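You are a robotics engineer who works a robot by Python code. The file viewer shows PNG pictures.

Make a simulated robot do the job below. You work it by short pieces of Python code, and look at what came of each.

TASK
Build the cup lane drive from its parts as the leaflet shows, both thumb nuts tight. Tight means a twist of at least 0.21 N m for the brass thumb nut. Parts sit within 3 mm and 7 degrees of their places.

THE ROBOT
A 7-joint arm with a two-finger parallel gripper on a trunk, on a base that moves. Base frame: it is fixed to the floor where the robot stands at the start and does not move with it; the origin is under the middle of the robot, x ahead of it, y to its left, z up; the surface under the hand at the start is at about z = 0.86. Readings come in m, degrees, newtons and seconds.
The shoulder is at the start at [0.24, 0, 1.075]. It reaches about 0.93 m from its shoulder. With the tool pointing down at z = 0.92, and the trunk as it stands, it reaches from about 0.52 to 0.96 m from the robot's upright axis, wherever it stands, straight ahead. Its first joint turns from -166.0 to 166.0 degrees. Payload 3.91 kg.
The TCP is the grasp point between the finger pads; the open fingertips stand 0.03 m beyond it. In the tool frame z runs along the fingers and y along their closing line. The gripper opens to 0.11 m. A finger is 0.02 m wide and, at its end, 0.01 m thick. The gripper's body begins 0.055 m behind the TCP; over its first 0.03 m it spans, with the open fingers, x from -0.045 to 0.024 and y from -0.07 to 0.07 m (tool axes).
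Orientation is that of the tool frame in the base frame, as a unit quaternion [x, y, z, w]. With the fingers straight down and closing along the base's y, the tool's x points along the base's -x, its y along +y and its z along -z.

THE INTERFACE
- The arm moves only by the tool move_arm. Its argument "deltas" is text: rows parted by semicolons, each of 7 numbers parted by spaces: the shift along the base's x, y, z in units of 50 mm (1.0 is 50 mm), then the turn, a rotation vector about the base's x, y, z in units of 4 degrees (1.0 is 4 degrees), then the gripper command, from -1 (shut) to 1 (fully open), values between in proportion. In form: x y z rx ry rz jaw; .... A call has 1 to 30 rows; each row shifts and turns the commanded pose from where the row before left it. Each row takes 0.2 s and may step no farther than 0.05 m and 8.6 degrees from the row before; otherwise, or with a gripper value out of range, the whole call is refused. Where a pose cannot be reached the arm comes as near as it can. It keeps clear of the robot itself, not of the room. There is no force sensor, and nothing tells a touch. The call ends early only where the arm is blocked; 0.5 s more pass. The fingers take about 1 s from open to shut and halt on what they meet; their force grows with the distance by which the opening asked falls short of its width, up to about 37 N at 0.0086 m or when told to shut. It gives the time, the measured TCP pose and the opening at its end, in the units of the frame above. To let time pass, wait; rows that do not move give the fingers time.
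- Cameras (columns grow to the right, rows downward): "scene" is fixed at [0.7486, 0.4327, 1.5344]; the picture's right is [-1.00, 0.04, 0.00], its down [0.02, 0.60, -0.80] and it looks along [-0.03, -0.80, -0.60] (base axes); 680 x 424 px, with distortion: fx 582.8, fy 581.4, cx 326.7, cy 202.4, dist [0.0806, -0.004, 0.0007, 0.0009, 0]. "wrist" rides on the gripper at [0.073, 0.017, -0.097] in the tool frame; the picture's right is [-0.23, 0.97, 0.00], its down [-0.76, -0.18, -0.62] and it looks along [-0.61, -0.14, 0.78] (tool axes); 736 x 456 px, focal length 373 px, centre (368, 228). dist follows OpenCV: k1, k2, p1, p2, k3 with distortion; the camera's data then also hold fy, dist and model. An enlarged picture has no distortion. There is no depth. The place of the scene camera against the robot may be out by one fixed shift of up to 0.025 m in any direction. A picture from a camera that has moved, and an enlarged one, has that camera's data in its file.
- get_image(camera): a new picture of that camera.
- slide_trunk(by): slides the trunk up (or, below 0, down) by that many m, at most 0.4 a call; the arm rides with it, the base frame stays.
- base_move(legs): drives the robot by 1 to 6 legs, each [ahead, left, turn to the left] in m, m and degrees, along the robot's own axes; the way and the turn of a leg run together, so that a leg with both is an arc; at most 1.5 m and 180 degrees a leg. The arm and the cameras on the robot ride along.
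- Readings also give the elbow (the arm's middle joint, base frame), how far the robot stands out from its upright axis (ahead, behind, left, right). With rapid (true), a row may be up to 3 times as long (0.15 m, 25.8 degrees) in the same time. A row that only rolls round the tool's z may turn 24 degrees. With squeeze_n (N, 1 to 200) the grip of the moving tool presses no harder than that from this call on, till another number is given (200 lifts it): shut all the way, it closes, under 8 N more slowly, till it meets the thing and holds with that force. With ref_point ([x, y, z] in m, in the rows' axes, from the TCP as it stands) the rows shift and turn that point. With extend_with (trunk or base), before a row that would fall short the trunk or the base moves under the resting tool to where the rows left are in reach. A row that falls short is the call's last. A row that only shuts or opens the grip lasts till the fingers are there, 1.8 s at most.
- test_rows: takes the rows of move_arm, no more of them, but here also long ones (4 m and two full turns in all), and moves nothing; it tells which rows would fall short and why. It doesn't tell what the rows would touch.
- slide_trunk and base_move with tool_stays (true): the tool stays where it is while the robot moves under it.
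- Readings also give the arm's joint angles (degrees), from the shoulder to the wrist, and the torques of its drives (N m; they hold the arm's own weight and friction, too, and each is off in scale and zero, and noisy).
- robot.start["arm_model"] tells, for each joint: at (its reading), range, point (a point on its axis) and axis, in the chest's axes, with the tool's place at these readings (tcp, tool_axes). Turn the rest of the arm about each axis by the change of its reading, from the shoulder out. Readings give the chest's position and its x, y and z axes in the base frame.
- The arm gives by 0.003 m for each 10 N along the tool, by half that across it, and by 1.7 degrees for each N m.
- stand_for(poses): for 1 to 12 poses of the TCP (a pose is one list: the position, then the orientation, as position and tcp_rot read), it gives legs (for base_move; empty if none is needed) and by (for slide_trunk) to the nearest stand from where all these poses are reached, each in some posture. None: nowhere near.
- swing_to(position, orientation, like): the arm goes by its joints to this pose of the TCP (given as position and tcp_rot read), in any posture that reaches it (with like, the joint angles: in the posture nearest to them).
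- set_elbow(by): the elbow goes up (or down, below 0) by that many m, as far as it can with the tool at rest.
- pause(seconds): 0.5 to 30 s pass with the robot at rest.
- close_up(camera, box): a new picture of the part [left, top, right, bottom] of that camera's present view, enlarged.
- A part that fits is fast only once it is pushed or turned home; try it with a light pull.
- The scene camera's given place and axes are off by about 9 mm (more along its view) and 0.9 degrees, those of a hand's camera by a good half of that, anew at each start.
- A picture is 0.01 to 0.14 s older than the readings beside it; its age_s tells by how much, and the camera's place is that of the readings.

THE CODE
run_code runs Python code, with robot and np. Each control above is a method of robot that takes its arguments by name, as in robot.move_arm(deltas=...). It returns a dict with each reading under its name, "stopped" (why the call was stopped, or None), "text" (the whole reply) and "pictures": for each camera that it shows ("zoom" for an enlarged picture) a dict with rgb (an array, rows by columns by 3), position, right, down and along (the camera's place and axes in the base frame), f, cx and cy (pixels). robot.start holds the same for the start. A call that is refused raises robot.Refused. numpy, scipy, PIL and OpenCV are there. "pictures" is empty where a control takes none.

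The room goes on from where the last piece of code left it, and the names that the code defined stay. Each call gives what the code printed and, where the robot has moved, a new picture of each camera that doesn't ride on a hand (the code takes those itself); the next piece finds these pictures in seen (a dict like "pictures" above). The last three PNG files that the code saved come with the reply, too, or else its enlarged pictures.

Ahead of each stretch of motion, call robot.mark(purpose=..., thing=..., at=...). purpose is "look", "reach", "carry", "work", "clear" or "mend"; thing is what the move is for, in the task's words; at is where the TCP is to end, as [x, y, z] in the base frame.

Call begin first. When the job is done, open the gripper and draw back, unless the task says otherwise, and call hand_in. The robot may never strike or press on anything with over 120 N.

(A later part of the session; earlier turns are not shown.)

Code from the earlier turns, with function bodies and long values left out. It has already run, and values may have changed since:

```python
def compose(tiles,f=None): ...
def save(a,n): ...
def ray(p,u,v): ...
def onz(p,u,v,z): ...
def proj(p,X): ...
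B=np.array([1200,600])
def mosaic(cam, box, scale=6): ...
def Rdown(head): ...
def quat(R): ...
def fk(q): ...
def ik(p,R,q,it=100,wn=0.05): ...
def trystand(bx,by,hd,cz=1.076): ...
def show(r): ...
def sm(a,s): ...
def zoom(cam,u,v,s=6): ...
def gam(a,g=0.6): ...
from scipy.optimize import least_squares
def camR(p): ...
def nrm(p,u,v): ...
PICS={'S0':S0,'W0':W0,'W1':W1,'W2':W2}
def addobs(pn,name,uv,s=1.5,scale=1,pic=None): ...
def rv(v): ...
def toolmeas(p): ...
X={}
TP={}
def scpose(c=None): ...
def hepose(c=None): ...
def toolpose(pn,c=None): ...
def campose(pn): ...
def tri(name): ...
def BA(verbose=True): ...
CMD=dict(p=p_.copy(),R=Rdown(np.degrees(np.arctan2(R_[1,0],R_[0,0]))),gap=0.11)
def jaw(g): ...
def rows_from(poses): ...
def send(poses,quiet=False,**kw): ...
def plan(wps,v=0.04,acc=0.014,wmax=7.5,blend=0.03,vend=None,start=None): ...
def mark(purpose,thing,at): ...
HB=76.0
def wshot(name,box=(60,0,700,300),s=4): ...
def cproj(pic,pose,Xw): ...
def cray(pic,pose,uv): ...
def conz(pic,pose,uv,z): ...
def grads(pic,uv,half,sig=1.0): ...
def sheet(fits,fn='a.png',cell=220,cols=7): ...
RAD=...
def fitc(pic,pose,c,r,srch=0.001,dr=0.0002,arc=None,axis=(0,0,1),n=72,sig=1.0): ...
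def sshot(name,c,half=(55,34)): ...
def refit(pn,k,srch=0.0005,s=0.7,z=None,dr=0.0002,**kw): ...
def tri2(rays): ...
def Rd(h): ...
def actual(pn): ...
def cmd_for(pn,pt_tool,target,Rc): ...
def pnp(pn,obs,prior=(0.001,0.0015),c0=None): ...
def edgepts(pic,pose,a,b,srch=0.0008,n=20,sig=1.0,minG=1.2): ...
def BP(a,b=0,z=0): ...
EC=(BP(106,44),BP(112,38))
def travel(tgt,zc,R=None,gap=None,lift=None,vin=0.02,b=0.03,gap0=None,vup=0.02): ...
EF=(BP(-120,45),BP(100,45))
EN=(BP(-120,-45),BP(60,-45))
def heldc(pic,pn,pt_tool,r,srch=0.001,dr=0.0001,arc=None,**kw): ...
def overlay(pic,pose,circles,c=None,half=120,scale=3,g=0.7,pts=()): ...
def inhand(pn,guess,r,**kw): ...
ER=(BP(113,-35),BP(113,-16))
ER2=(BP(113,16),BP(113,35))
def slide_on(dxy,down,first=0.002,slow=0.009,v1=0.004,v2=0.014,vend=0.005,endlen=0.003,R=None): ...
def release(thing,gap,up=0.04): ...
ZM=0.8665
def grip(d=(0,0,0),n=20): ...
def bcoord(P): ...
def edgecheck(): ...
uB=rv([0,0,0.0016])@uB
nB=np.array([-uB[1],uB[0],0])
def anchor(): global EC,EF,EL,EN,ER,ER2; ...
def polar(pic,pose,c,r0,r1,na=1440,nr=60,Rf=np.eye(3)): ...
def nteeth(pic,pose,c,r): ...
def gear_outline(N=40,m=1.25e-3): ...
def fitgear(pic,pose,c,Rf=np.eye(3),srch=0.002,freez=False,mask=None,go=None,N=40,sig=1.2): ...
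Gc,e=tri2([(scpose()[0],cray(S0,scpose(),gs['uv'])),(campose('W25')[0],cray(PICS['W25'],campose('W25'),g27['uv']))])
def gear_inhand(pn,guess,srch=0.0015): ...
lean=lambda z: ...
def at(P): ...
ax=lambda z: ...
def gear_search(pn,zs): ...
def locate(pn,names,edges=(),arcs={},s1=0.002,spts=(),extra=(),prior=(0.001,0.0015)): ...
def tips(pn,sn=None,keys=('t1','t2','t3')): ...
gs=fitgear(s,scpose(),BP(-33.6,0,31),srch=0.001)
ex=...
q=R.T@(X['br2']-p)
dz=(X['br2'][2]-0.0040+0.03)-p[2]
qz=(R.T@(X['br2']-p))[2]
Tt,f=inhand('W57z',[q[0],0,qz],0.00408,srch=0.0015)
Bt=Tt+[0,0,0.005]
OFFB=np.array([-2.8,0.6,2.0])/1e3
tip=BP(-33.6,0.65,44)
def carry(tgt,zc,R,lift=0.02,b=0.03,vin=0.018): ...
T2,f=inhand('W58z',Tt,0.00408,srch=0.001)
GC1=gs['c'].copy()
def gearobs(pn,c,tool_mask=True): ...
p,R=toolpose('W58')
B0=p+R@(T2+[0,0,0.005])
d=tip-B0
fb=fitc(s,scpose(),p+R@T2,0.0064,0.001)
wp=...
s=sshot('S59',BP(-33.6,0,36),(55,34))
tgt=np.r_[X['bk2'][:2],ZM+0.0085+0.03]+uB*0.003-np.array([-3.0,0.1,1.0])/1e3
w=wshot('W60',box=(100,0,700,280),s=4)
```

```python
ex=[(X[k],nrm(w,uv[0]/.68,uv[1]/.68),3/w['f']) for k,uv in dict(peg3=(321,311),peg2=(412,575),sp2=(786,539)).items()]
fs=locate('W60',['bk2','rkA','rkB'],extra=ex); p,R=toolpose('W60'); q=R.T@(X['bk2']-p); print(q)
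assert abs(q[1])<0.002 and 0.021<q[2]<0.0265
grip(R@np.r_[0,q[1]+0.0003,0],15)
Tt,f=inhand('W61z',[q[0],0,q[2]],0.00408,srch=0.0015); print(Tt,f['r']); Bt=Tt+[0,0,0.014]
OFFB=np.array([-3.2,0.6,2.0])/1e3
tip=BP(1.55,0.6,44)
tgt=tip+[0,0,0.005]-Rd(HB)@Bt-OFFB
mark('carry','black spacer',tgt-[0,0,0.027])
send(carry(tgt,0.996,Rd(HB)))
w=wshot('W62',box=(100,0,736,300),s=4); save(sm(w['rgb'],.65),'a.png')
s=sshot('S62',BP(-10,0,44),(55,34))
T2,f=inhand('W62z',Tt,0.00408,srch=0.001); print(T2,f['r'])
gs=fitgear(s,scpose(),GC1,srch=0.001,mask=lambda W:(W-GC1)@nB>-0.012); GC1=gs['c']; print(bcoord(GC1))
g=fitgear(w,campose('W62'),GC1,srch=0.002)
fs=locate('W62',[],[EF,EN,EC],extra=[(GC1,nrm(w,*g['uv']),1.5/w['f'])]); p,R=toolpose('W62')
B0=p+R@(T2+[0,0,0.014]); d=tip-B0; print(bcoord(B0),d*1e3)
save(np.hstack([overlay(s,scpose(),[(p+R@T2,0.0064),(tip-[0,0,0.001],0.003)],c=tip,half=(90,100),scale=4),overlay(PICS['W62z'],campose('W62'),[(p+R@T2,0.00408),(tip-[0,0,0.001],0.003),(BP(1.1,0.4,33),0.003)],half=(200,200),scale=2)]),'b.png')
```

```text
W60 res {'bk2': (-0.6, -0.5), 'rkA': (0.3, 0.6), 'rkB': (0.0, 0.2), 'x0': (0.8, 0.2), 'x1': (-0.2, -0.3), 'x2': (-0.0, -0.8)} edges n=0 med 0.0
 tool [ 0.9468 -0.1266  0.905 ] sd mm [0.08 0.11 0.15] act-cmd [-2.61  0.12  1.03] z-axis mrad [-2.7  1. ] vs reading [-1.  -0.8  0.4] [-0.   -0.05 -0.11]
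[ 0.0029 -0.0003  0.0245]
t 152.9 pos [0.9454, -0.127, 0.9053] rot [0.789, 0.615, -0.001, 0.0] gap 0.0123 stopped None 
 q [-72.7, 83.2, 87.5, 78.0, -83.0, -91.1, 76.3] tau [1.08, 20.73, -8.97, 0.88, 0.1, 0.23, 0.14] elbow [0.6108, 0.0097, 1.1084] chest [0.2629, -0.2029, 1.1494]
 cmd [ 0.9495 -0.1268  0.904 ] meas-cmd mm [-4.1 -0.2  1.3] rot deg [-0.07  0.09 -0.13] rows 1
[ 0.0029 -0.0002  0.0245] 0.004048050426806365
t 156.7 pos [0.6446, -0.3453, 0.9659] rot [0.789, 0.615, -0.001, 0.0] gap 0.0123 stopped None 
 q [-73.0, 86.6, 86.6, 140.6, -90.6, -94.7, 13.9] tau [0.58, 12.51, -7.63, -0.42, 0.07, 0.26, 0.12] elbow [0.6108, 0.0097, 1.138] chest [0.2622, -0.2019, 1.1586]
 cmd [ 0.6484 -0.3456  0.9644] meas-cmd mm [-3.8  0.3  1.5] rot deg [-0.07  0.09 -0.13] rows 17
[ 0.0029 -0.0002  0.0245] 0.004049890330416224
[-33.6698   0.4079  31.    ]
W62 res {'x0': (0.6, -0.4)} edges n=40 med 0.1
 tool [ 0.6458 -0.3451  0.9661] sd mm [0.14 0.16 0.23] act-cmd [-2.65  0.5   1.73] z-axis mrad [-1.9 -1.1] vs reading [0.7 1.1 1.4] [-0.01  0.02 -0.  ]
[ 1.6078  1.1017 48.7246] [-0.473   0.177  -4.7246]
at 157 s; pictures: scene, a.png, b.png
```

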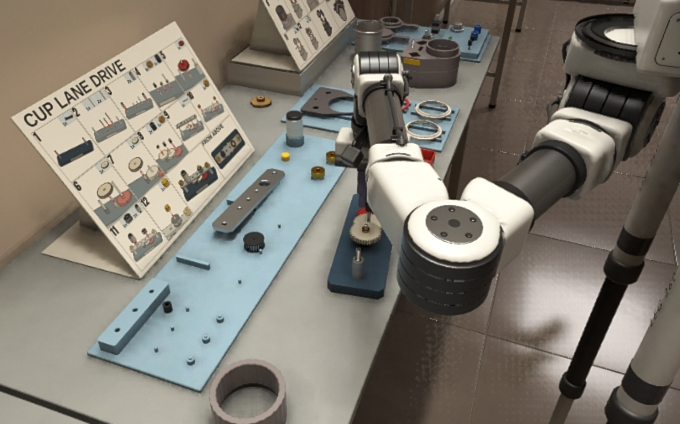

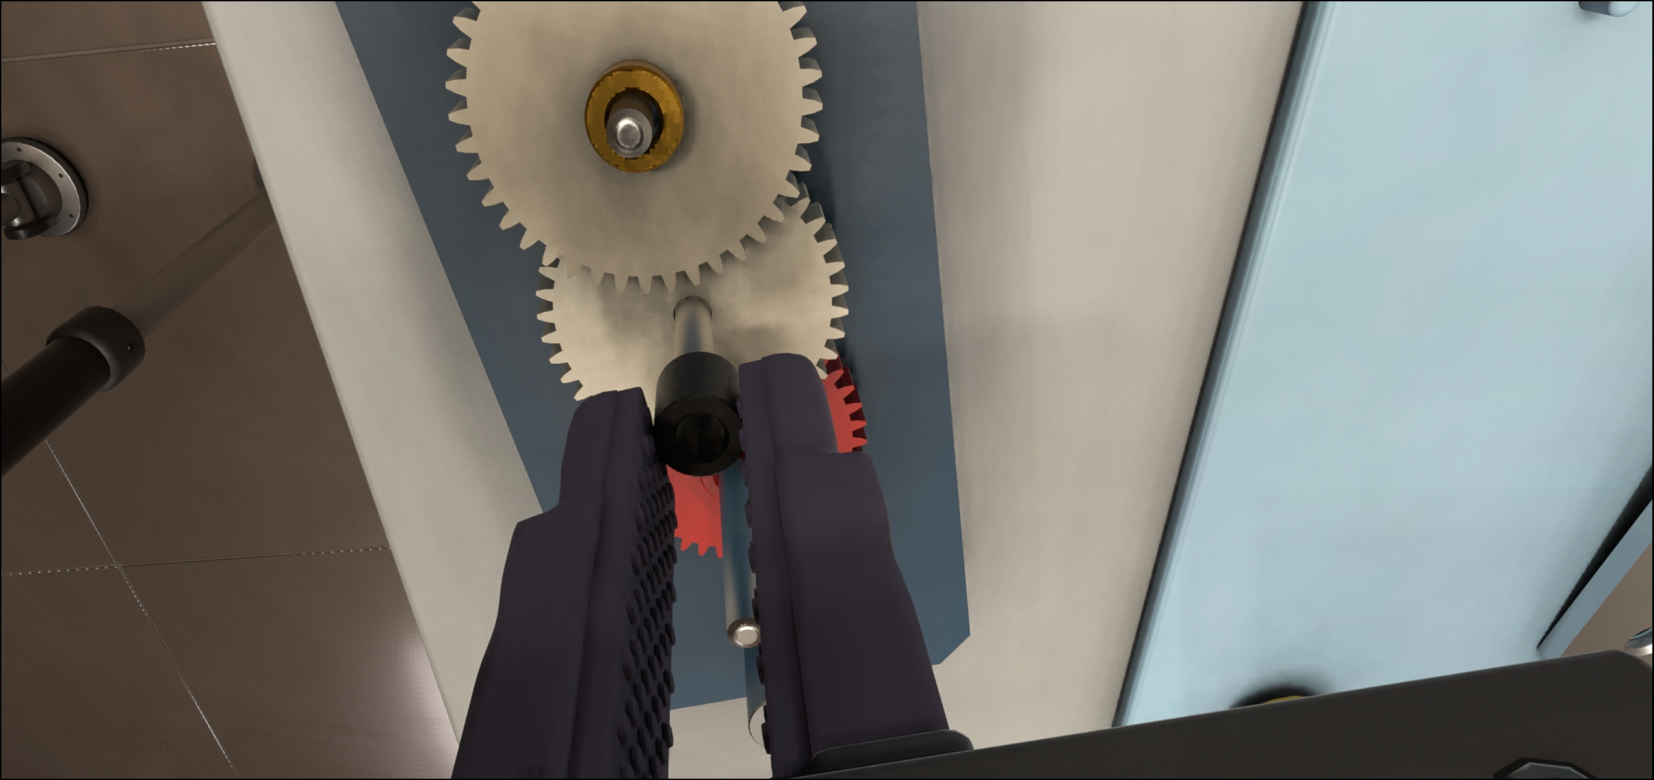

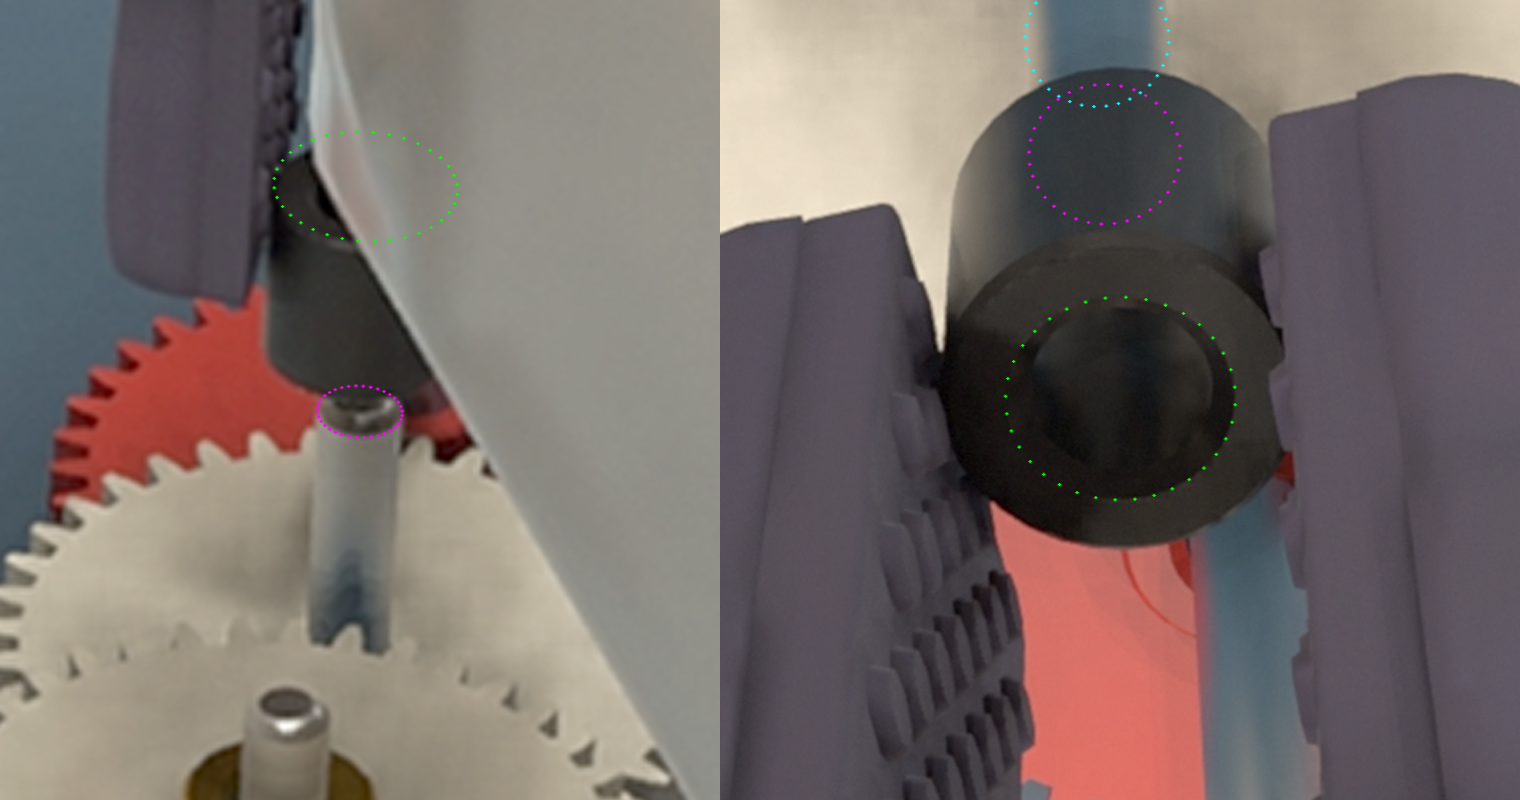

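```python
c0=CMD['p'].copy()
wp=[dict(p=at(BP(1.6,0.6,46.5)),b=0.001,v=0.004),dict(p=at(BP(1.5,0.55,40)),b=0.001,v=0.004),dict(p=at(BP(0.3,0.0,30)),b=0.002,v=0.006),dict(p=at(BP(0.2,-0.1,22.0)),v=0.004)]
send(plan(wp,acc=0.005))
w=wshot('W63',box=(100,0,736,300),s=3); save(sm(w['rgb'],.8),'a.png')
g=fitgear(w,campose('W63'),GC1,srch=0.002)
fs=locate('W63',[],[EF,EN],extra=[(GC1,nrm(w,*g['uv']),1.5/w['f'])]); p,R=toolpose('W63')
T3,f=inhand('W63z',Tt,0.00408,srch=0.001,arc=(-120,120)); print(T3,bcoord(p+R@(T2+[0,0,0.014])))
```

```text
t 158.4 pos [0.6453, -0.3436, 0.9388] rot [0.789, 0.615, 0.0, 0.001] gap 0.0123 stopped None 
 q [-73.7, 84.8, 91.1, 140.8, -86.0, -93.3, 14.4] tau [1.72, 12.21, -6.43, 0.57, -0.01, 0.25, 0.12] elbow [0.6092, 0.0175, 1.1257] chest [0.2621, -0.2018, 1.1587]
 cmd [ 0.6476 -0.344   0.9376] meas-cmd mm [-2.3  0.4  1.2] rot deg [-0.09 -0.07 -0.13] rows 7
W63 res {'x0': (0.7, -0.1)} edges n=20 med 0.1
 tool [ 0.6454 -0.3432  0.94  ] sd mm [0.12 0.17 0.29] act-cmd [-2.16  0.83  2.33] z-axis mrad [-2.6 -1.7] vs reading [ 0.2 -0.4  0.4] [ 0.    0.02 -0.03]
[ 0.0029 -0.0002  0.0245] [-0.2083  0.2709 22.6013]
at 158 s; pictures: scene, a.png
```

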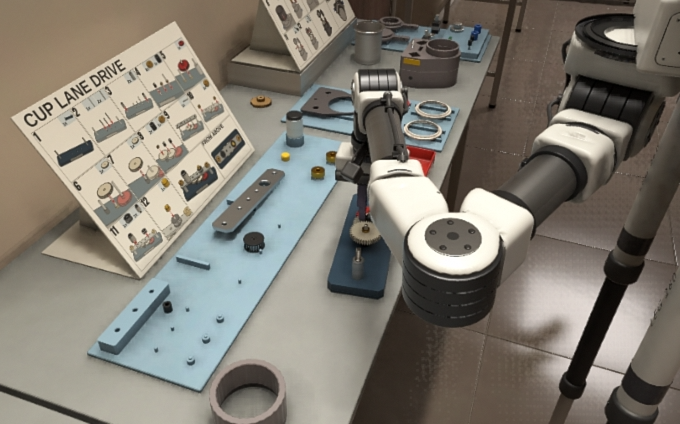

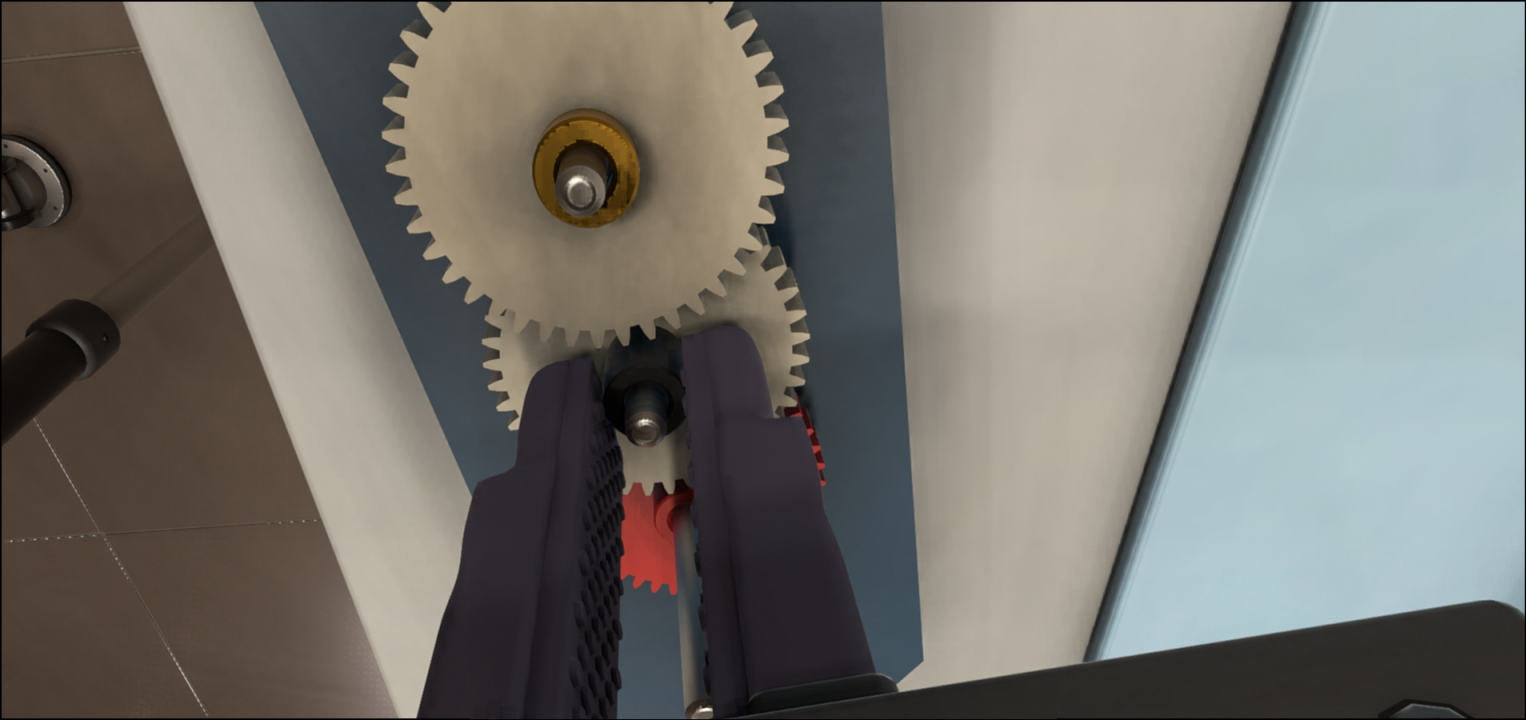

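```python
release('black spacer',0.026)
tgt=np.r_[X['bk1'][:2],ZM+0.004+0.03]-np.array([-2.8,0.2,1.0])/1e3
mark('reach','black spacer',tgt)
send(travel(tgt,0.99,R=Rd(157),gap=0.026,lift=0.02,vup=0.025,vin=0.018))
w=wshot('W64',box=(100,0,700,280),s=4); save(sm(w['rgb'],.68),'a.png')
Tt,f=inhand('W64z',[0,0,0.020],0.00408,srch=0.0025); print(Tt,f['r'])
```

```text
t 163.6 pos [0.9602, -0.182, 0.8992] rot [0.197, 0.98, -0.001, -0.001] gap 0.0263 stopped None 
 q [-66.7, 84.0, 89.5, 76.3, -84.2, -89.1, -9.6] tau [0.5, 20.39, -8.69, 0.73, 0.11, 0.29, 0.16] elbow [0.6353, -0.0196, 1.1134] chest [0.2625, -0.2036, 1.1522]
 cmd [ 0.9627 -0.1814  0.8995] meas-cmd mm [-2.5 -0.6 -0.3] rot deg [-0.09  0.14  0.27] rows 20
[-0.0008  0.0003  0.02  ] 0.004064317421420171
at 164 s; pictures: scene, a.png
```

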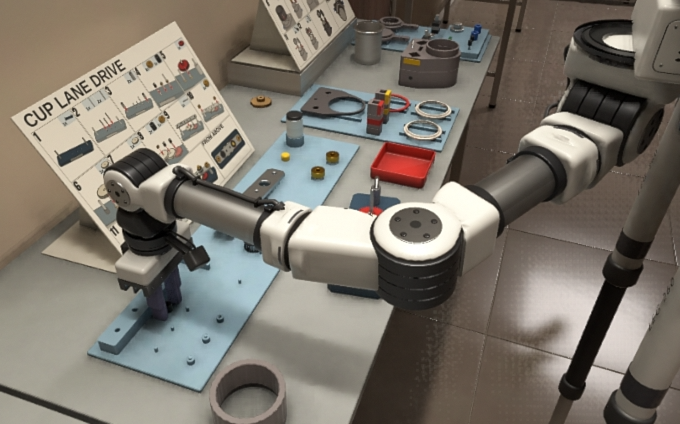

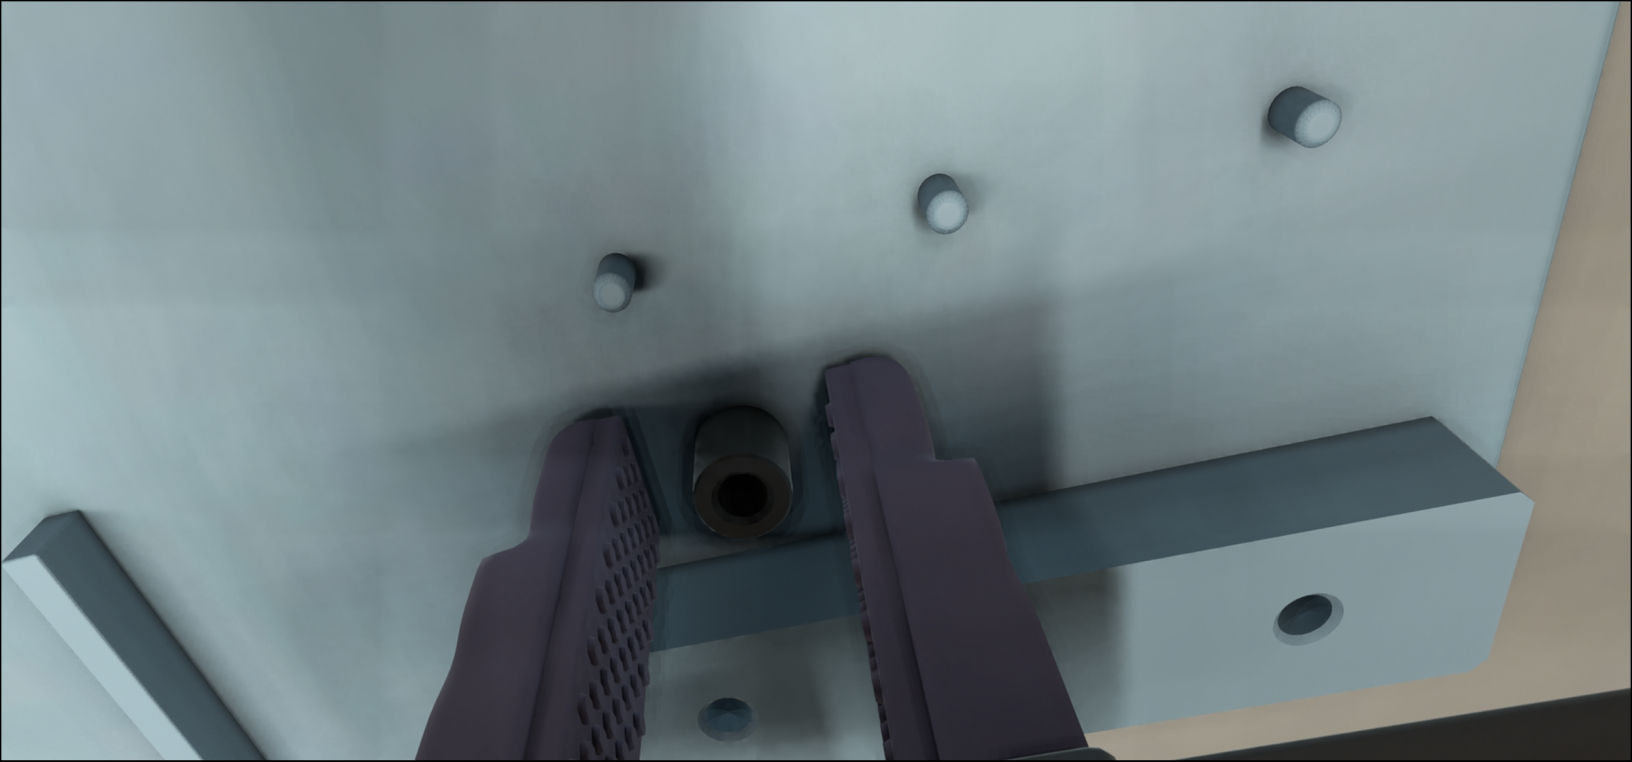

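```python
RAD['bk1']=4.08
ex=[(X[k],nrm(w,uv[0]/.68,uv[1]/.68),3/w['f']) for k,uv in dict(sp1=(612,294),sp2=(947,213)).items()]
fs=locate('W64',['bk1','rkA','rkL'],extra=ex); p,R=toolpose('W64'); q=R.T@(X['bk1']-p); print(q)
assert abs(q[1])<0.002 and 0.018<q[2]<0.0225
grip(R@np.r_[0,q[1]+0.0003,0],15)
Tt,f=inhand('W65z',[q[0],0,q[2]],0.00408,srch=0.0015); print(Tt,f['r']); Bt=Tt+[0,0,0.014]
OFFB=np.array([-3.0,0.5,2.0])/1e3
tip=BP(31.85,1.3,70)
tgt=tip+[0,0,0.005]-Rd(HB)@Bt-OFFB
mark('carry','black spacer',tgt-[0,0,0.053])
send(carry(tgt,1.008,Rd(HB),lift=0.025))
w=wshot('W66',box=(100,0,736,300),s=4); save(sm(w['rgb'],.65),'a.png')
T2,f=inhand('W66z',Tt,0.00408,srch=0.001); print(T2,f['r'])
fs=locate('W66',['n1'],[EF,EN,EC,ER2]); p,R=toolpose('W66')
B0=p+R@(T2+[0,0,0.014]); d=tip-B0; print(bcoord(B0),d*1e3)
print('t2',bcoord(fitc(w,campose('W66'),X['t2'],0.003,0.002)['c']))
lean=lambda z:BP(33.6,0,z)+(tip-BP(33.6,0,70))*(z+7)/77
save(overlay(w,campose('W66'),[(p+R@T2,0.00408),(lean(22),0.0065),(lean(35),0.003),(lean(50),0.003)],c=lean(55),half=(200,200),scale=2.2),'b.png')
```

```text
W64 res {'bk1': (-0.5, -2.5), 'rkA': (-0.3, 1.3), 'rkL': (1.0, 0.6), 'x0': (0.6, -0.5), 'x1': (-0.7, -0.5)} edges n=0 med 0.0
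 tool [ 0.9591 -0.181   0.9011] sd mm [0.14 0.1  0.18] act-cmd [-3.65  0.39  1.63] z-axis mrad [-0.4 -3.1] vs reading [-0.5 -1.2  0.9] [ 0.02 -0.04 -0.06]
[-0.0008  0.0002  0.0206]
t 165.1 pos [0.9602, -0.1822, 0.8996] rot [0.197, 0.98, -0.001, -0.001] gap 0.0125 stopped None 
 q [-66.6, 84.0, 89.4, 76.3, -84.2, -89.1, -9.6] tau [0.61, 21.25, -9.37, 0.54, 0.06, 0.05, 0.13] elbow [0.6353, -0.0196, 1.1134] chest [0.2624, -0.2036, 1.1522]
 cmd [ 0.9629 -0.1809  0.8995] meas-cmd mm [-2.7 -1.3  0.1] rot deg [-0.09  0.14  0.27] rows 2
[-0.0007 -0.0003  0.0206] 0.004078080249256498
t 169.0 pos [0.6376, -0.3723, 0.9888] rot [0.787, 0.617, 0.0, -0.001] gap 0.0124 stopped None 
 q [-67.2, 87.0, 82.8, 139.8, -93.6, -97.0, 8.6] tau [0.55, 12.84, -7.67, -0.91, 0.19, 0.24, 0.1] elbow [0.6359, -0.0141, 1.1478] chest [0.2623, -0.203, 1.162]
 cmd [ 0.6426 -0.3716  0.9864] meas-cmd mm [-5.  -0.7  2.4] rot deg [0.09 0.07 0.19] rows 18
[-0.0006 -0.0003  0.0206] 0.004081364982302822
W66 res {'n1': (-0.8, -0.5)} edges n=43 med 0.2
 tool [ 0.639  -0.3725  0.9892] sd mm [0.21 0.31 0.3 ] act-cmd [-3.6  -0.86  2.78] z-axis mrad [-1.2  2.5] vs reading [ 0.9 -1.3  0.8] [ 0.04  0.03 -0.02]
[33.1319  0.9716 75.7821] [ 0.6277  1.165  -5.7821]
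t2 [ 0.9136  0.1352 43.    ]
at 169 s; pictures: scene, a.png, b.png
```

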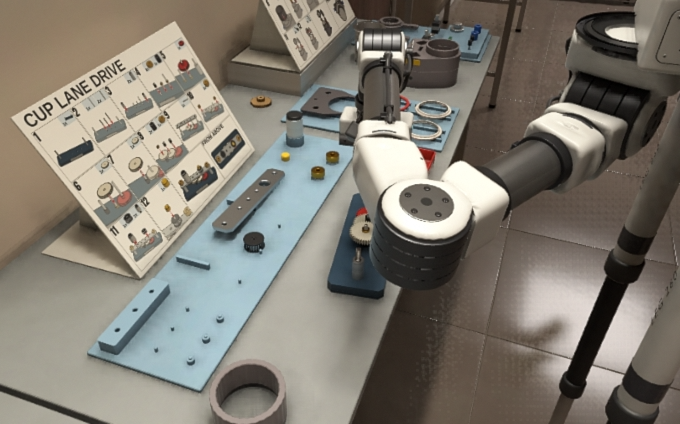

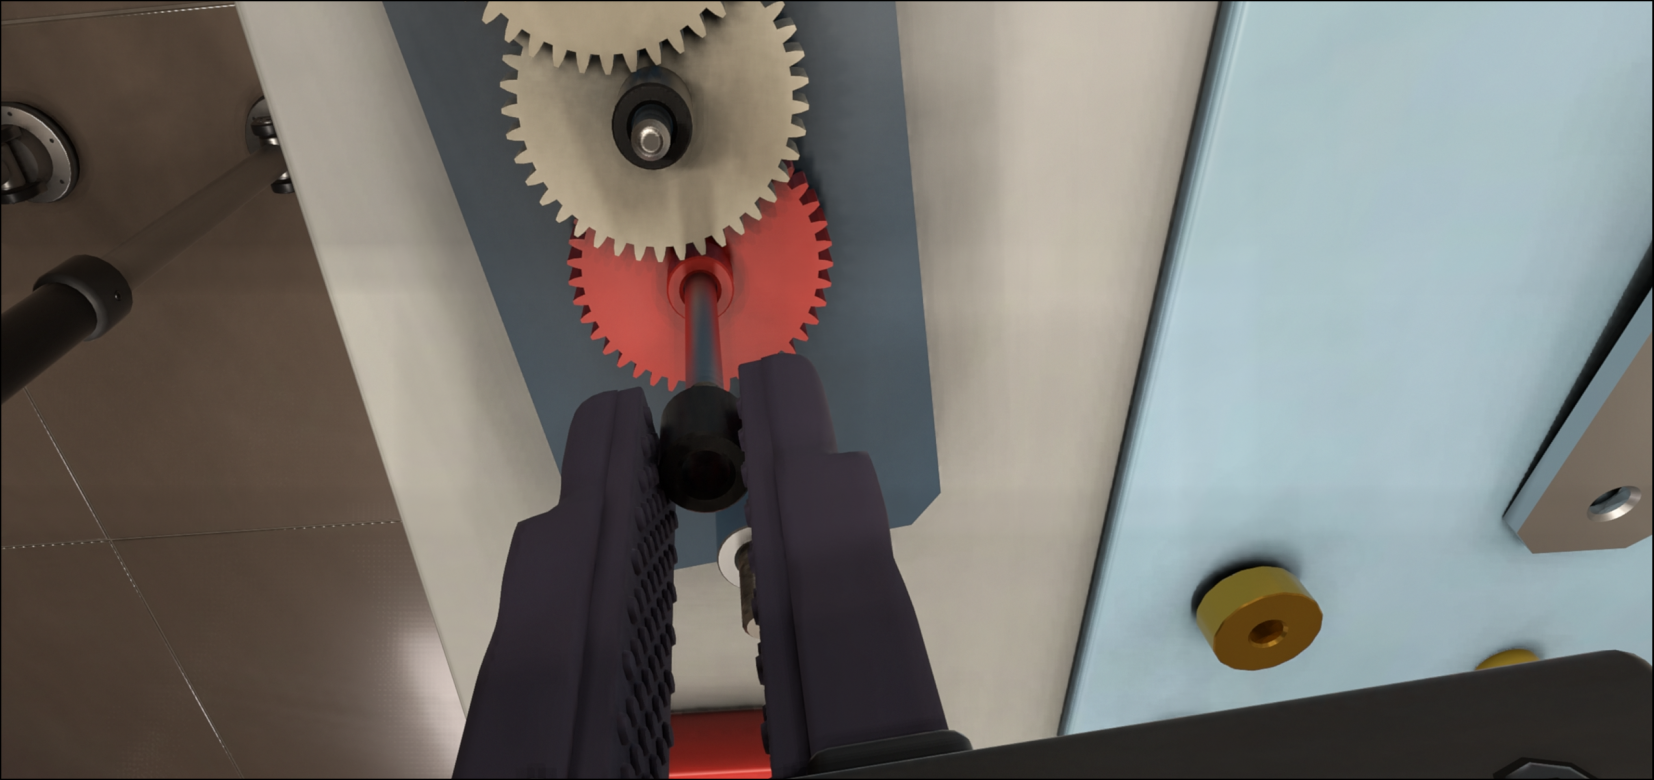

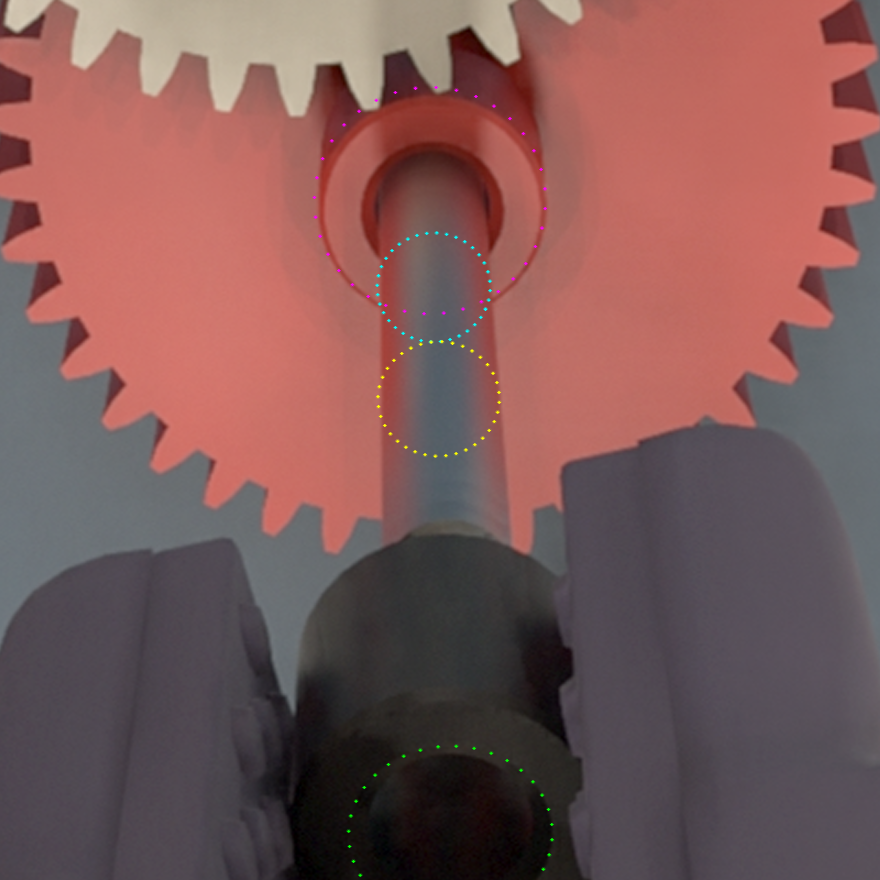

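```python
pose=campose('W66'); uv=cproj(w,pose,lean(55))+np.array([446,521])/2.2-200
e=conz(w,pose,uv,BP(0,0,69)[2]); e1=pose[0]-e;e1[2]=0;e1/=np.linalg.norm(e1); tc=bcoord(e-0.003*e1); print(tc)
tu=0.5*(tc[0]+31.85); tn=1.4; assert abs(tc[0]-31.85)<1.5
c0=CMD['p'].copy()
wp=[dict(p=at(BP(tu,tn,73)),b=0.001,v=0.004),dict(p=at(BP(tu,tn,66)),b=0.002,v=0.004),dict(p=at(BP(33.7,0.1,50)),b=0.004,v=0.008),dict(p=at(BP(33.9,-0.1,25)),b=0,v=0.012),dict(p=at(BP(33.9,-0.1,21.8)),v=0.005)]
send(plan(wp,acc=0.005))
w=wshot('W67',box=(100,0,736,320),s=3); save(sm(w['rgb'],.8),'a.png')
fs=locate('W67',['n1'],[EF,EN,EC,ER2]); p,R=toolpose('W67')
T3,f=inhand('W67z',Tt,0.00408,srch=0.001,arc=(-120,120)); print(T3,bcoord(p+R@(T2+[0,0,0.014])))
sheet(tips('W67',keys=('t2','t3')),'b.png')
```

```text
[32.6495  1.1736 69.    ]
t 171.3 pos [0.6376, -0.3734, 0.9342] rot [0.787, 0.617, 0.0, 0.0] gap 0.0124 stopped None 
 q [-68.1, 83.1, 91.9, 140.1, -84.0, -94.0, 9.3] tau [1.26, 12.72, -6.24, -0.07, -0.04, 0.09, 0.16] elbow [0.6299, -0.01, 1.1187] chest [0.2621, -0.203, 1.1622]
 cmd [ 0.6413 -0.3721  0.9325] meas-cmd mm [-3.7 -1.3  1.7] rot deg [0.   0.   0.19] rows 9
W67 res {'n1': (-0.4, 1.8)} edges n=42 med 0.1
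 tool [ 0.6383 -0.3717  0.9353] sd mm [0.16 0.32 0.25] act-cmd [-3.06  0.39  2.87] z-axis mrad [ 3.2 -0.6] vs reading [ 0.9 -0.3  0.4] [-0.03 -0.04 -0.07]
[-0.0008  0.0005  0.0206] [32.6229  0.2951 21.8872]
t2 [ 0.64  0.07 43.  ] 3.02 
t3 [31.56  0.48 69.  ] 3.03
at 171 s; pictures: scene, a.png, b.png
```

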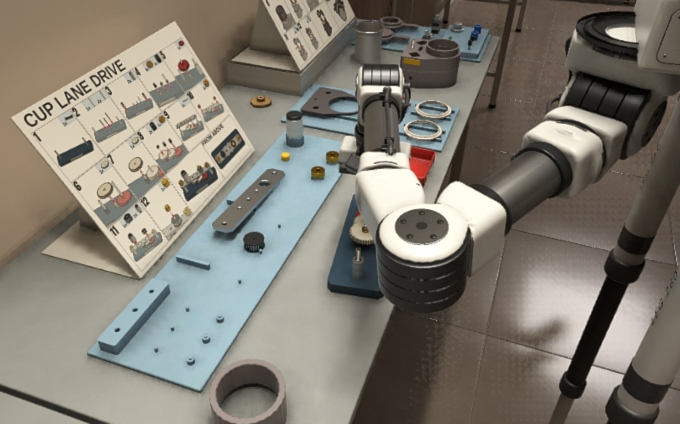

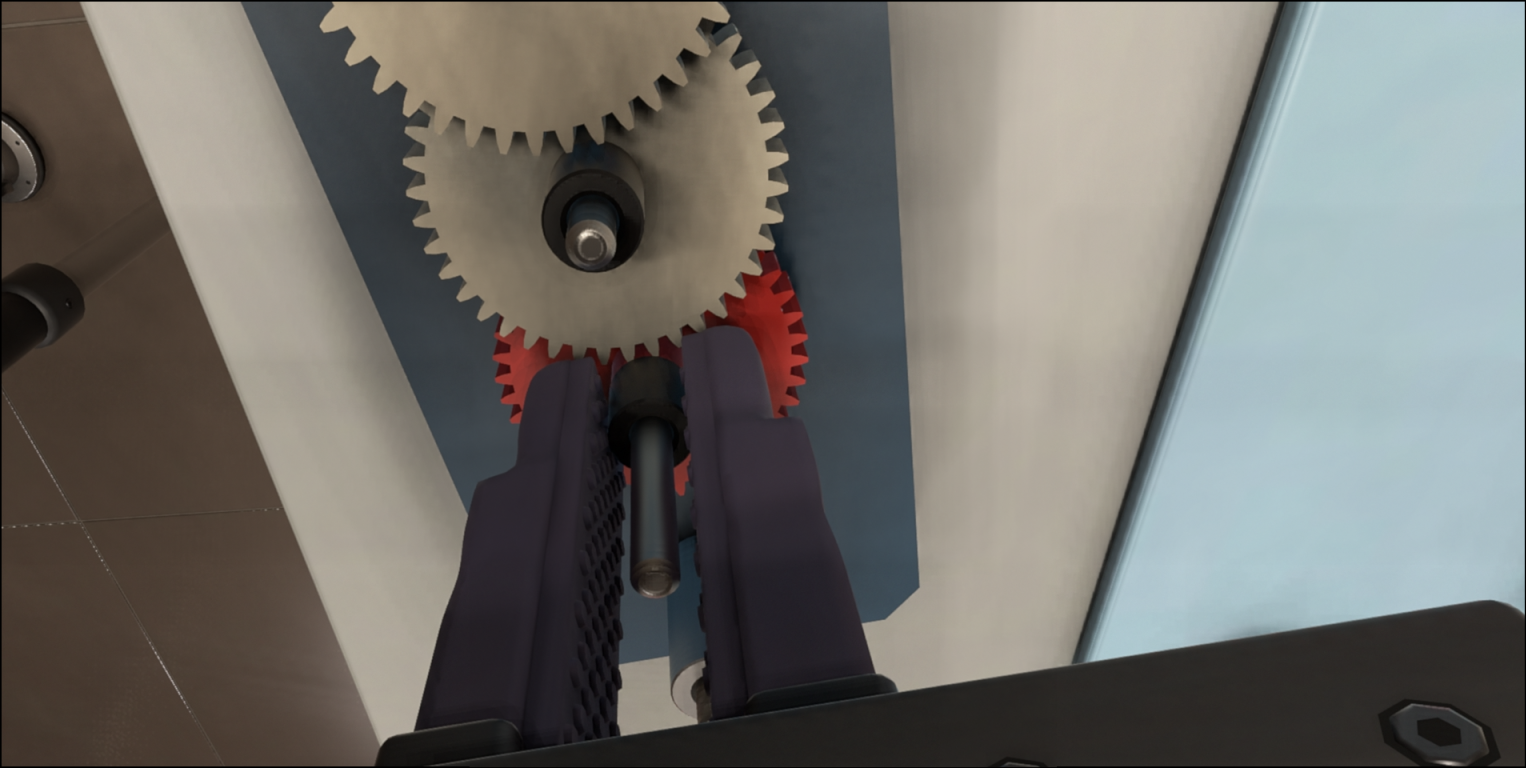

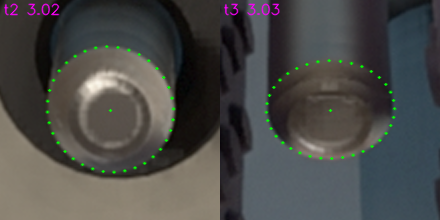

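```python
pp=CMD['p']+uB*0.0011-nB*0.0002+[0,0,0.0005]
send([(pp,CMD['R'],0.0)]*2,quiet=True)
release('black spacer',0.028,0.06)
send(plan([dict(p=CMD['p']+[0,0,0.062])],v=0.03))
w=wshot('W68',box=(160,0,736,320),s=4); save(sm(gam(w['rgb'],.8),.7),'a.png')
fs=locate('W68',['n1','stR'],[EF,EN,EC,ER,ER2])
sheet(tips('W68',keys=('t2','t3')),'b.png')
```

```text
t 173.9 pos [0.6377, -0.3726, 0.996] rot [0.787, 0.617, 0.002, 0.002] gap 0.0281 stopped None 
 q [-66.8, 87.9, 80.6, 139.8, -95.7, -97.8, 7.9] tau [0.48, 12.91, -7.08, -1.31, 0.07, 0.19, 0.13] elbow [0.6388, -0.0159, 1.148] chest [0.2632, -0.2016, 1.1564]
 cmd [ 0.6409 -0.3731  0.995 ] meas-cmd mm [-3.2  0.5  1. ] rot deg [-0.04 -0.32  0.19] rows 5
W68 res {'n1': (-0.7, -0.5), 'stR': (0.2, 0.0)} edges n=38 med 0.1
 tool [ 0.6373 -0.373   0.996 ] sd mm [0.21 0.27 0.31] act-cmd [-3.56  0.11  1.03] z-axis mrad [1.7 2.5] vs reading [-0.4 -0.5 -1. ] [0.07 0.06 0.03]
t2 [ 0.71  0.21 43.  ] 3.02 
t3 [32.85  0.58 69.  ] 2.99
at 174 s; pictures: scene, a.png, b.png
```

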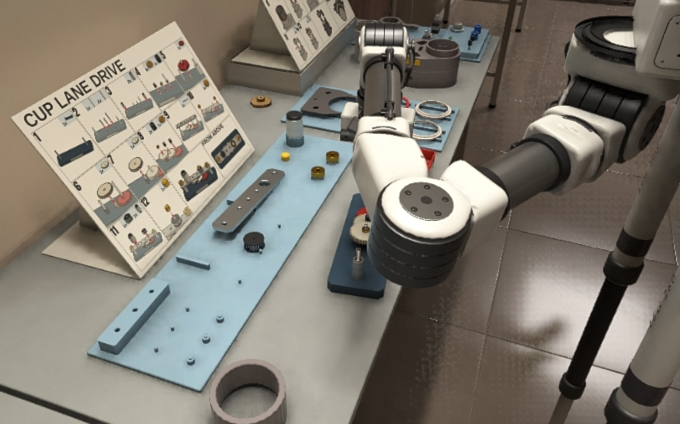

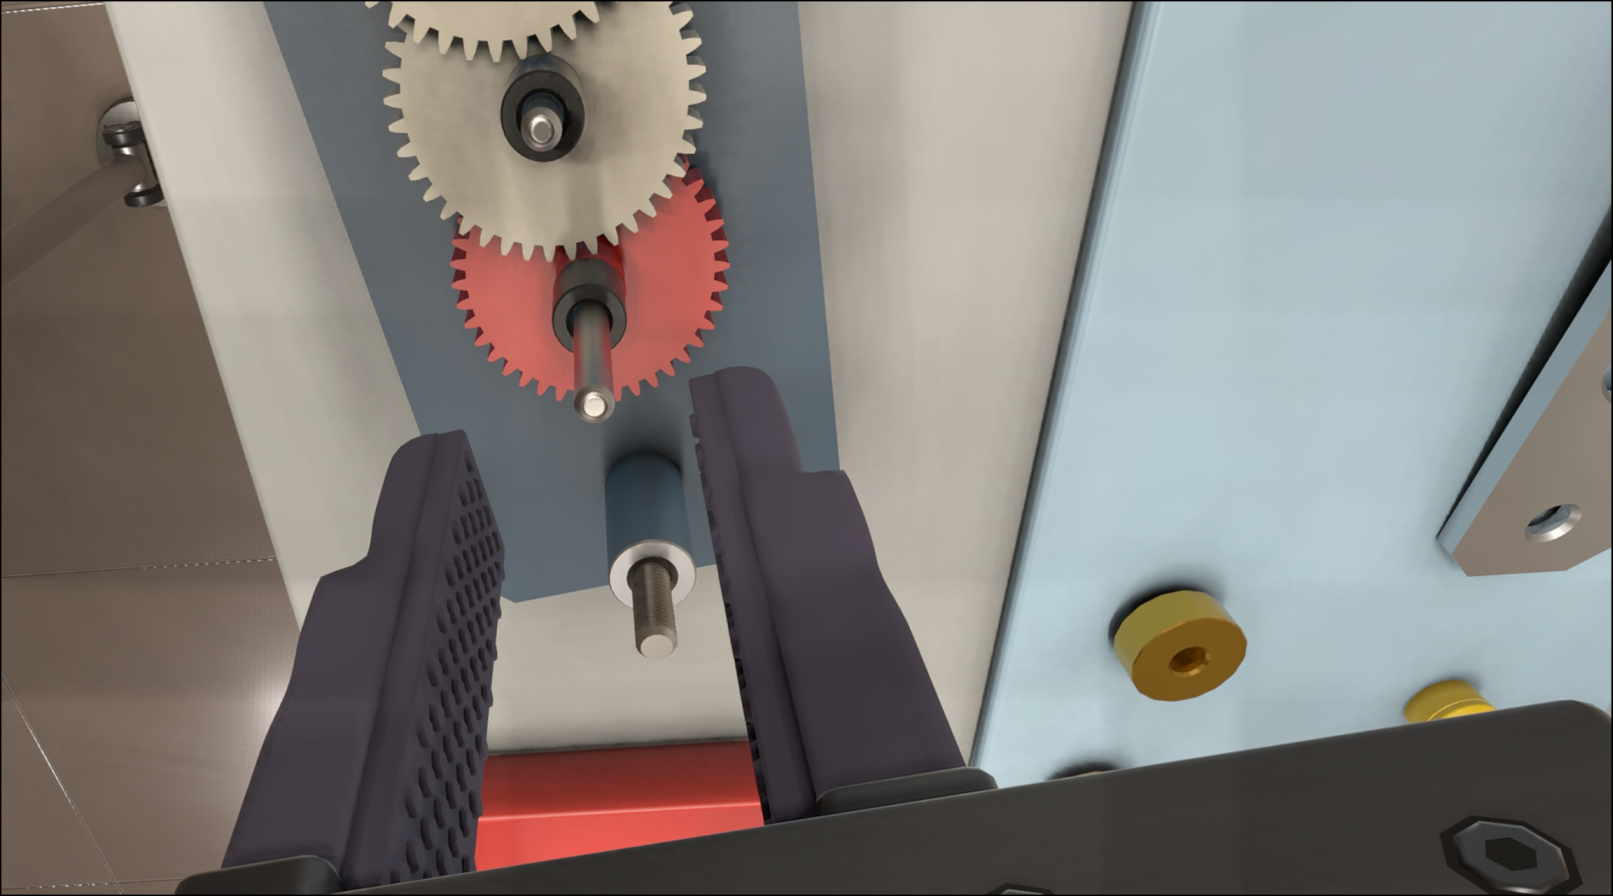

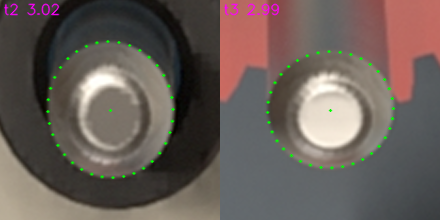

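```python
TP['W41']=TP.get('W41',np.zeros(6))
# wrist poses for W41, W46 from the gears that lay there
def pose_from_gear(pn,Gc):
    for _ in range(2):
        g=fitgear(PICS[pn],campose(pn),Gc,srch=0.003 if _==0 else 0.0005,freez=True); d=TP.get(pn,np.zeros(6)).copy(); d[:3]+=Gc-g['c']; TP[pn]=d
pose_from_gear('W41',Gc); pose_from_gear('W46',X['w2'])
ex=np.array(X['plA']-X['pl1']); ex/=np.linalg.norm(ex); ez=np.array([0,0,1.])-ex*ex[2]; ez/=np.linalg.norm(ez); PL=dict(o=X['pl2'].copy(),R=np.column_stack([ex,np.cross(ez,ex),ez]))
HOLES=dict(A=(88,6.0),h3=(33.7,4.95),h2=(0,4.95),h1=(-33.7,4.95),M=(-67.4,13),B=(-112,6.0))
def PP(x,y=0,z=0,pl=None): pl=pl or PL; return pl['o']+pl['R']@np.array([x,y,z])/1e3
views={'S0':'A h3 h2 h1 M B','W1':'A h3 h2','W2':'A h3 h2 h1','W27':'h2 h1','W41':'h3','W46':'M','W68':'B','W66':'B','W45':'B','W40':'B'}
for it in range(2):
    fits=[];rays={k:[] for k in HOLES}
    for pn,ks in views.items():
        for k in ks.split():
            pose=campose(pn); f=fitc(PICS[pn],pose,PP(HOLES[k][0]),HOLES[k][1]/1e3,0.0015 if it==0 else 0.0005,0.0005 if k=='M' else 0.0002,axis=PL['R'][:,2]); fits.append((pn+k,f)); rays[k].append((pose[0],cray(PICS[pn],pose,f['uv'])))
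    def res(x):
        pl=dict(o=PL['o']+x[:3],R=PL['R']@rv([0,x[3],x[4]]))
        return np.concatenate([np.cross(PP(HOLES[k][0],pl=pl)-c,d)*1e3 for k in rays for c,d in rays[k]])
    o=least_squares(res,np.zeros(5),loss='cauchy',f_scale=0.2,x_scale=0.001); x=o.x; PL=dict(o=PL['o']+x[:3],R=PL['R']@rv([0,x[3],x[4]]))
print(PL, 'heading',np.degrees(np.arctan2(PL['R'][1,0],PL['R'][0,0])),'tilt',np.degrees(np.arcsin(PL['R'][2,0])),np.linalg.norm(o.fun.reshape(-1,3),axis=1).round(2))
for k in rays: c,e=tri2(rays[k]); print(k,(PL['R'].T@(c-PL['o'])*1e3).round(2),e)
sheet(fits,cols=8,cell=200)
for k in ['plc1','plc2']: print(k,(PL['R'].T@(X[k]-PL['o'])*1e3).round(1))
def onplane(pn,uv,z=0,pl=None):
    pl=pl or PL; pose=campose(pn); d=pl['R'].T@cray(PICS[pn],pose,uv); c=pl['R'].T@(pose[0]-pl['o']); return (c+d*(z/1e3-c[2])/d[2])*1e3
print('rib',[onplane('W41',np.array(u)/.68,-6).round(1) for u in [(1595,592),(1582,624)]],[onplane('W27',np.array(u)/.68,-6).round(1) for u in [(1368,300),(1385,250)]])
for pn in ['W27','W41','W46','S0']:
    for y in (20,-20):
        e=edgepts(PICS[pn],campose(pn),PP(-110,y),PP(85,y),0.002,n=40)
        if len(e): print(pn,y,len(e),np.median([onplane(pn,u)[1] for u in e]).round(2))
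print([onplane('S0',B+u).round(1) for u in [(47,738),(60,758),(136,772),(167,767)]])
```

```text
{'o': array([ 0.8591, -0.4361,  0.8847]), 'R': array([[ 0.3885, -0.9207, -0.0374],
       [ 0.9166,  0.3903, -0.0867],
       [ 0.0945, -0.0006,  0.9955]])} heading 67.03315822976295 tilt 5.419915905996053 [0.13 0.03 0.04 0.04 0.1  0.08 0.04 0.05 0.03 0.07 0.16 0.04 0.11 0.18 0.07 0.24 0.12 0.24 0.23 0.05 0.06]
A [87.97 -0.02 -0.12] [np.float64(0.06), np.float64(0.05), np.float64(0.02)]
h3 [33.84  0.11  0.13] [np.float64(0.03), np.float64(0.06), np.float64(0.03), np.float64(0.07)]
h2 [-0.04 -0.09 -0.03] [np.float64(0.02), np.float64(0.07), np.float64(0.04), np.float64(0.11)]
h1 [-33.79  -0.06   0.05] [np.float64(0.07), np.float64(0.03), np.float64(0.07)]
M [-67.76  -0.15  -0.16] [np.float64(0.03), np.float64(0.03)]
B [-111.93    0.06   -0.04] [np.float64(0.2), np.float64(0.16), np.float64(0.14), np.float64(0.07), np.float64(0.03)]
plc1 [-127.9   11.8    0.6]
plc2 [-128.1  -12.4   -0.2]
rib [array([  7.8, -41. ,  -6. ]), array([  1.4, -42.3,  -6. ])] [array([ 2.7, 19.9, -6. ]), array([ 8.5, 20.1, -6. ])]
W27 20 20 19.89
W27 -20 7 -20.19
W41 20 17 20.02
W41 -20 12 -20.05
W46 20 3 19.1
W46 -20 15 -20.08
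S0 20 40 20.05
S0 -20 40 -19.83
[array([ 97.6, -18.2,   0. ]), array([105. ,  -9.7,   0. ]), array([102.4,  13.3,   0. ]), array([96.6, 20. ,  0. ])]
at 174 s; pictures: a.png
```

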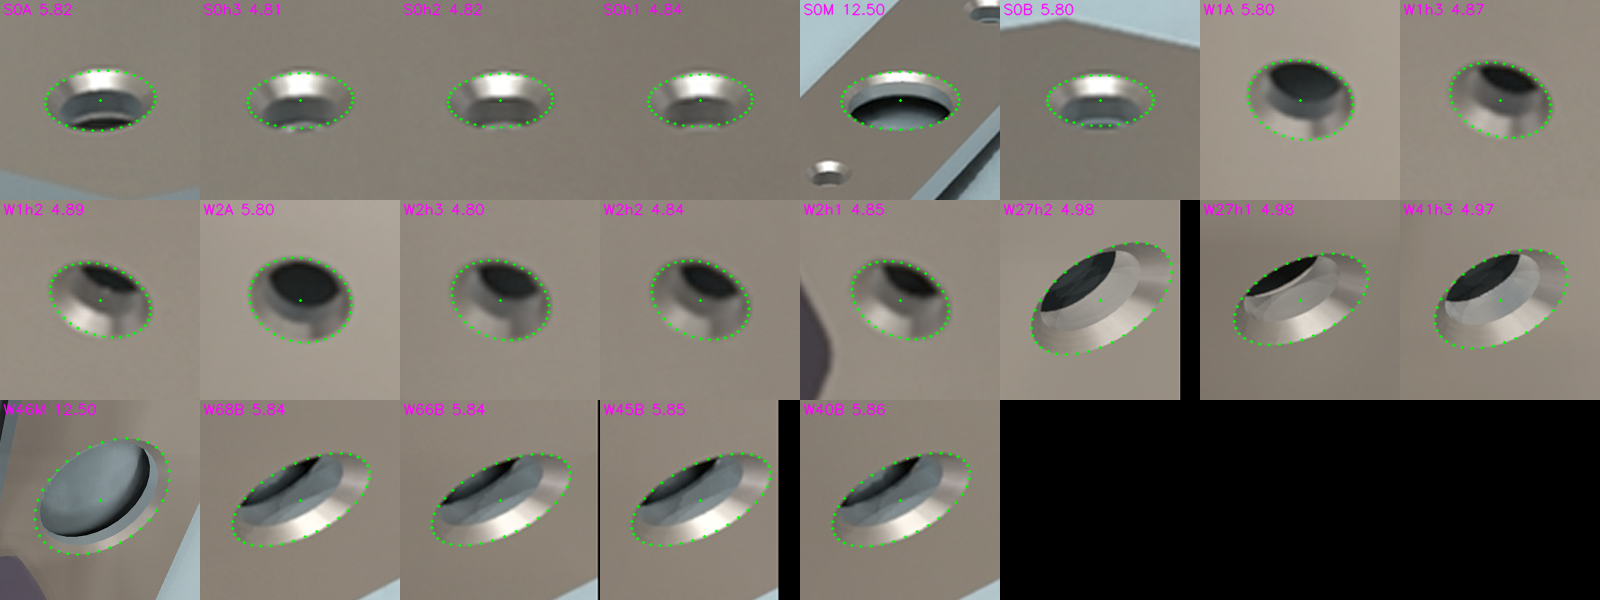

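```python
HOLES=dict(A=(88,5.85),h3=(33.8,4.97),h2=(0,4.97),h1=(-33.8,4.97),M=(-67.6,12.3),B=(-112,5.85))
Rp=PL['R']@np.diag([1,-1,-1.]); GX=-13.0
gp=PP(GX,0,22)-np.array([-3.0,0.4,1.3])/1e3
HU=np.degrees(np.arctan2(uB[1],uB[0]))%360; print(HU)
seq=[(gp+[0,0,0.08],Rp,0.054),(gp,Rp,0.054),(gp+[0,0,0.09],Rdown(67),0),(np.r_[0.80,-0.40,1.0],Rdown(110),0),(np.r_[0.73,-0.36,1.0],Rdown(180),0),(BP(GX,0,122)+[.003,0,0],Rdown(HU),0),(BP(GX,0,64)+[.003,0,0],Rdown(HU),0),(BP(GX,0,64)+[.003,0,0],Rdown(HU+3),0)]
print(robot.test_rows(deltas='; '.join(rows_from(seq)))['text'])
seq+= [(BP(GX,0,64)+[.003,0,0],Rdown(HU+a),0) for a in (6,9,12,15,20,30)]
print(robot.test_rows(deltas='; '.join(rows_from(seq)))['text'])
```

```text
256.0558815246152
every row is in reach
would fall short: row 13, 14 (row 13: joint 6, 7 at its end (1 is at the shoulder); short by 0.002 m and 7.0 degrees; another posture of the arm reaches the last pose; with extend_with the robot looks for a place from which the rows are in reach)
at 174 s; pictures: scene
```

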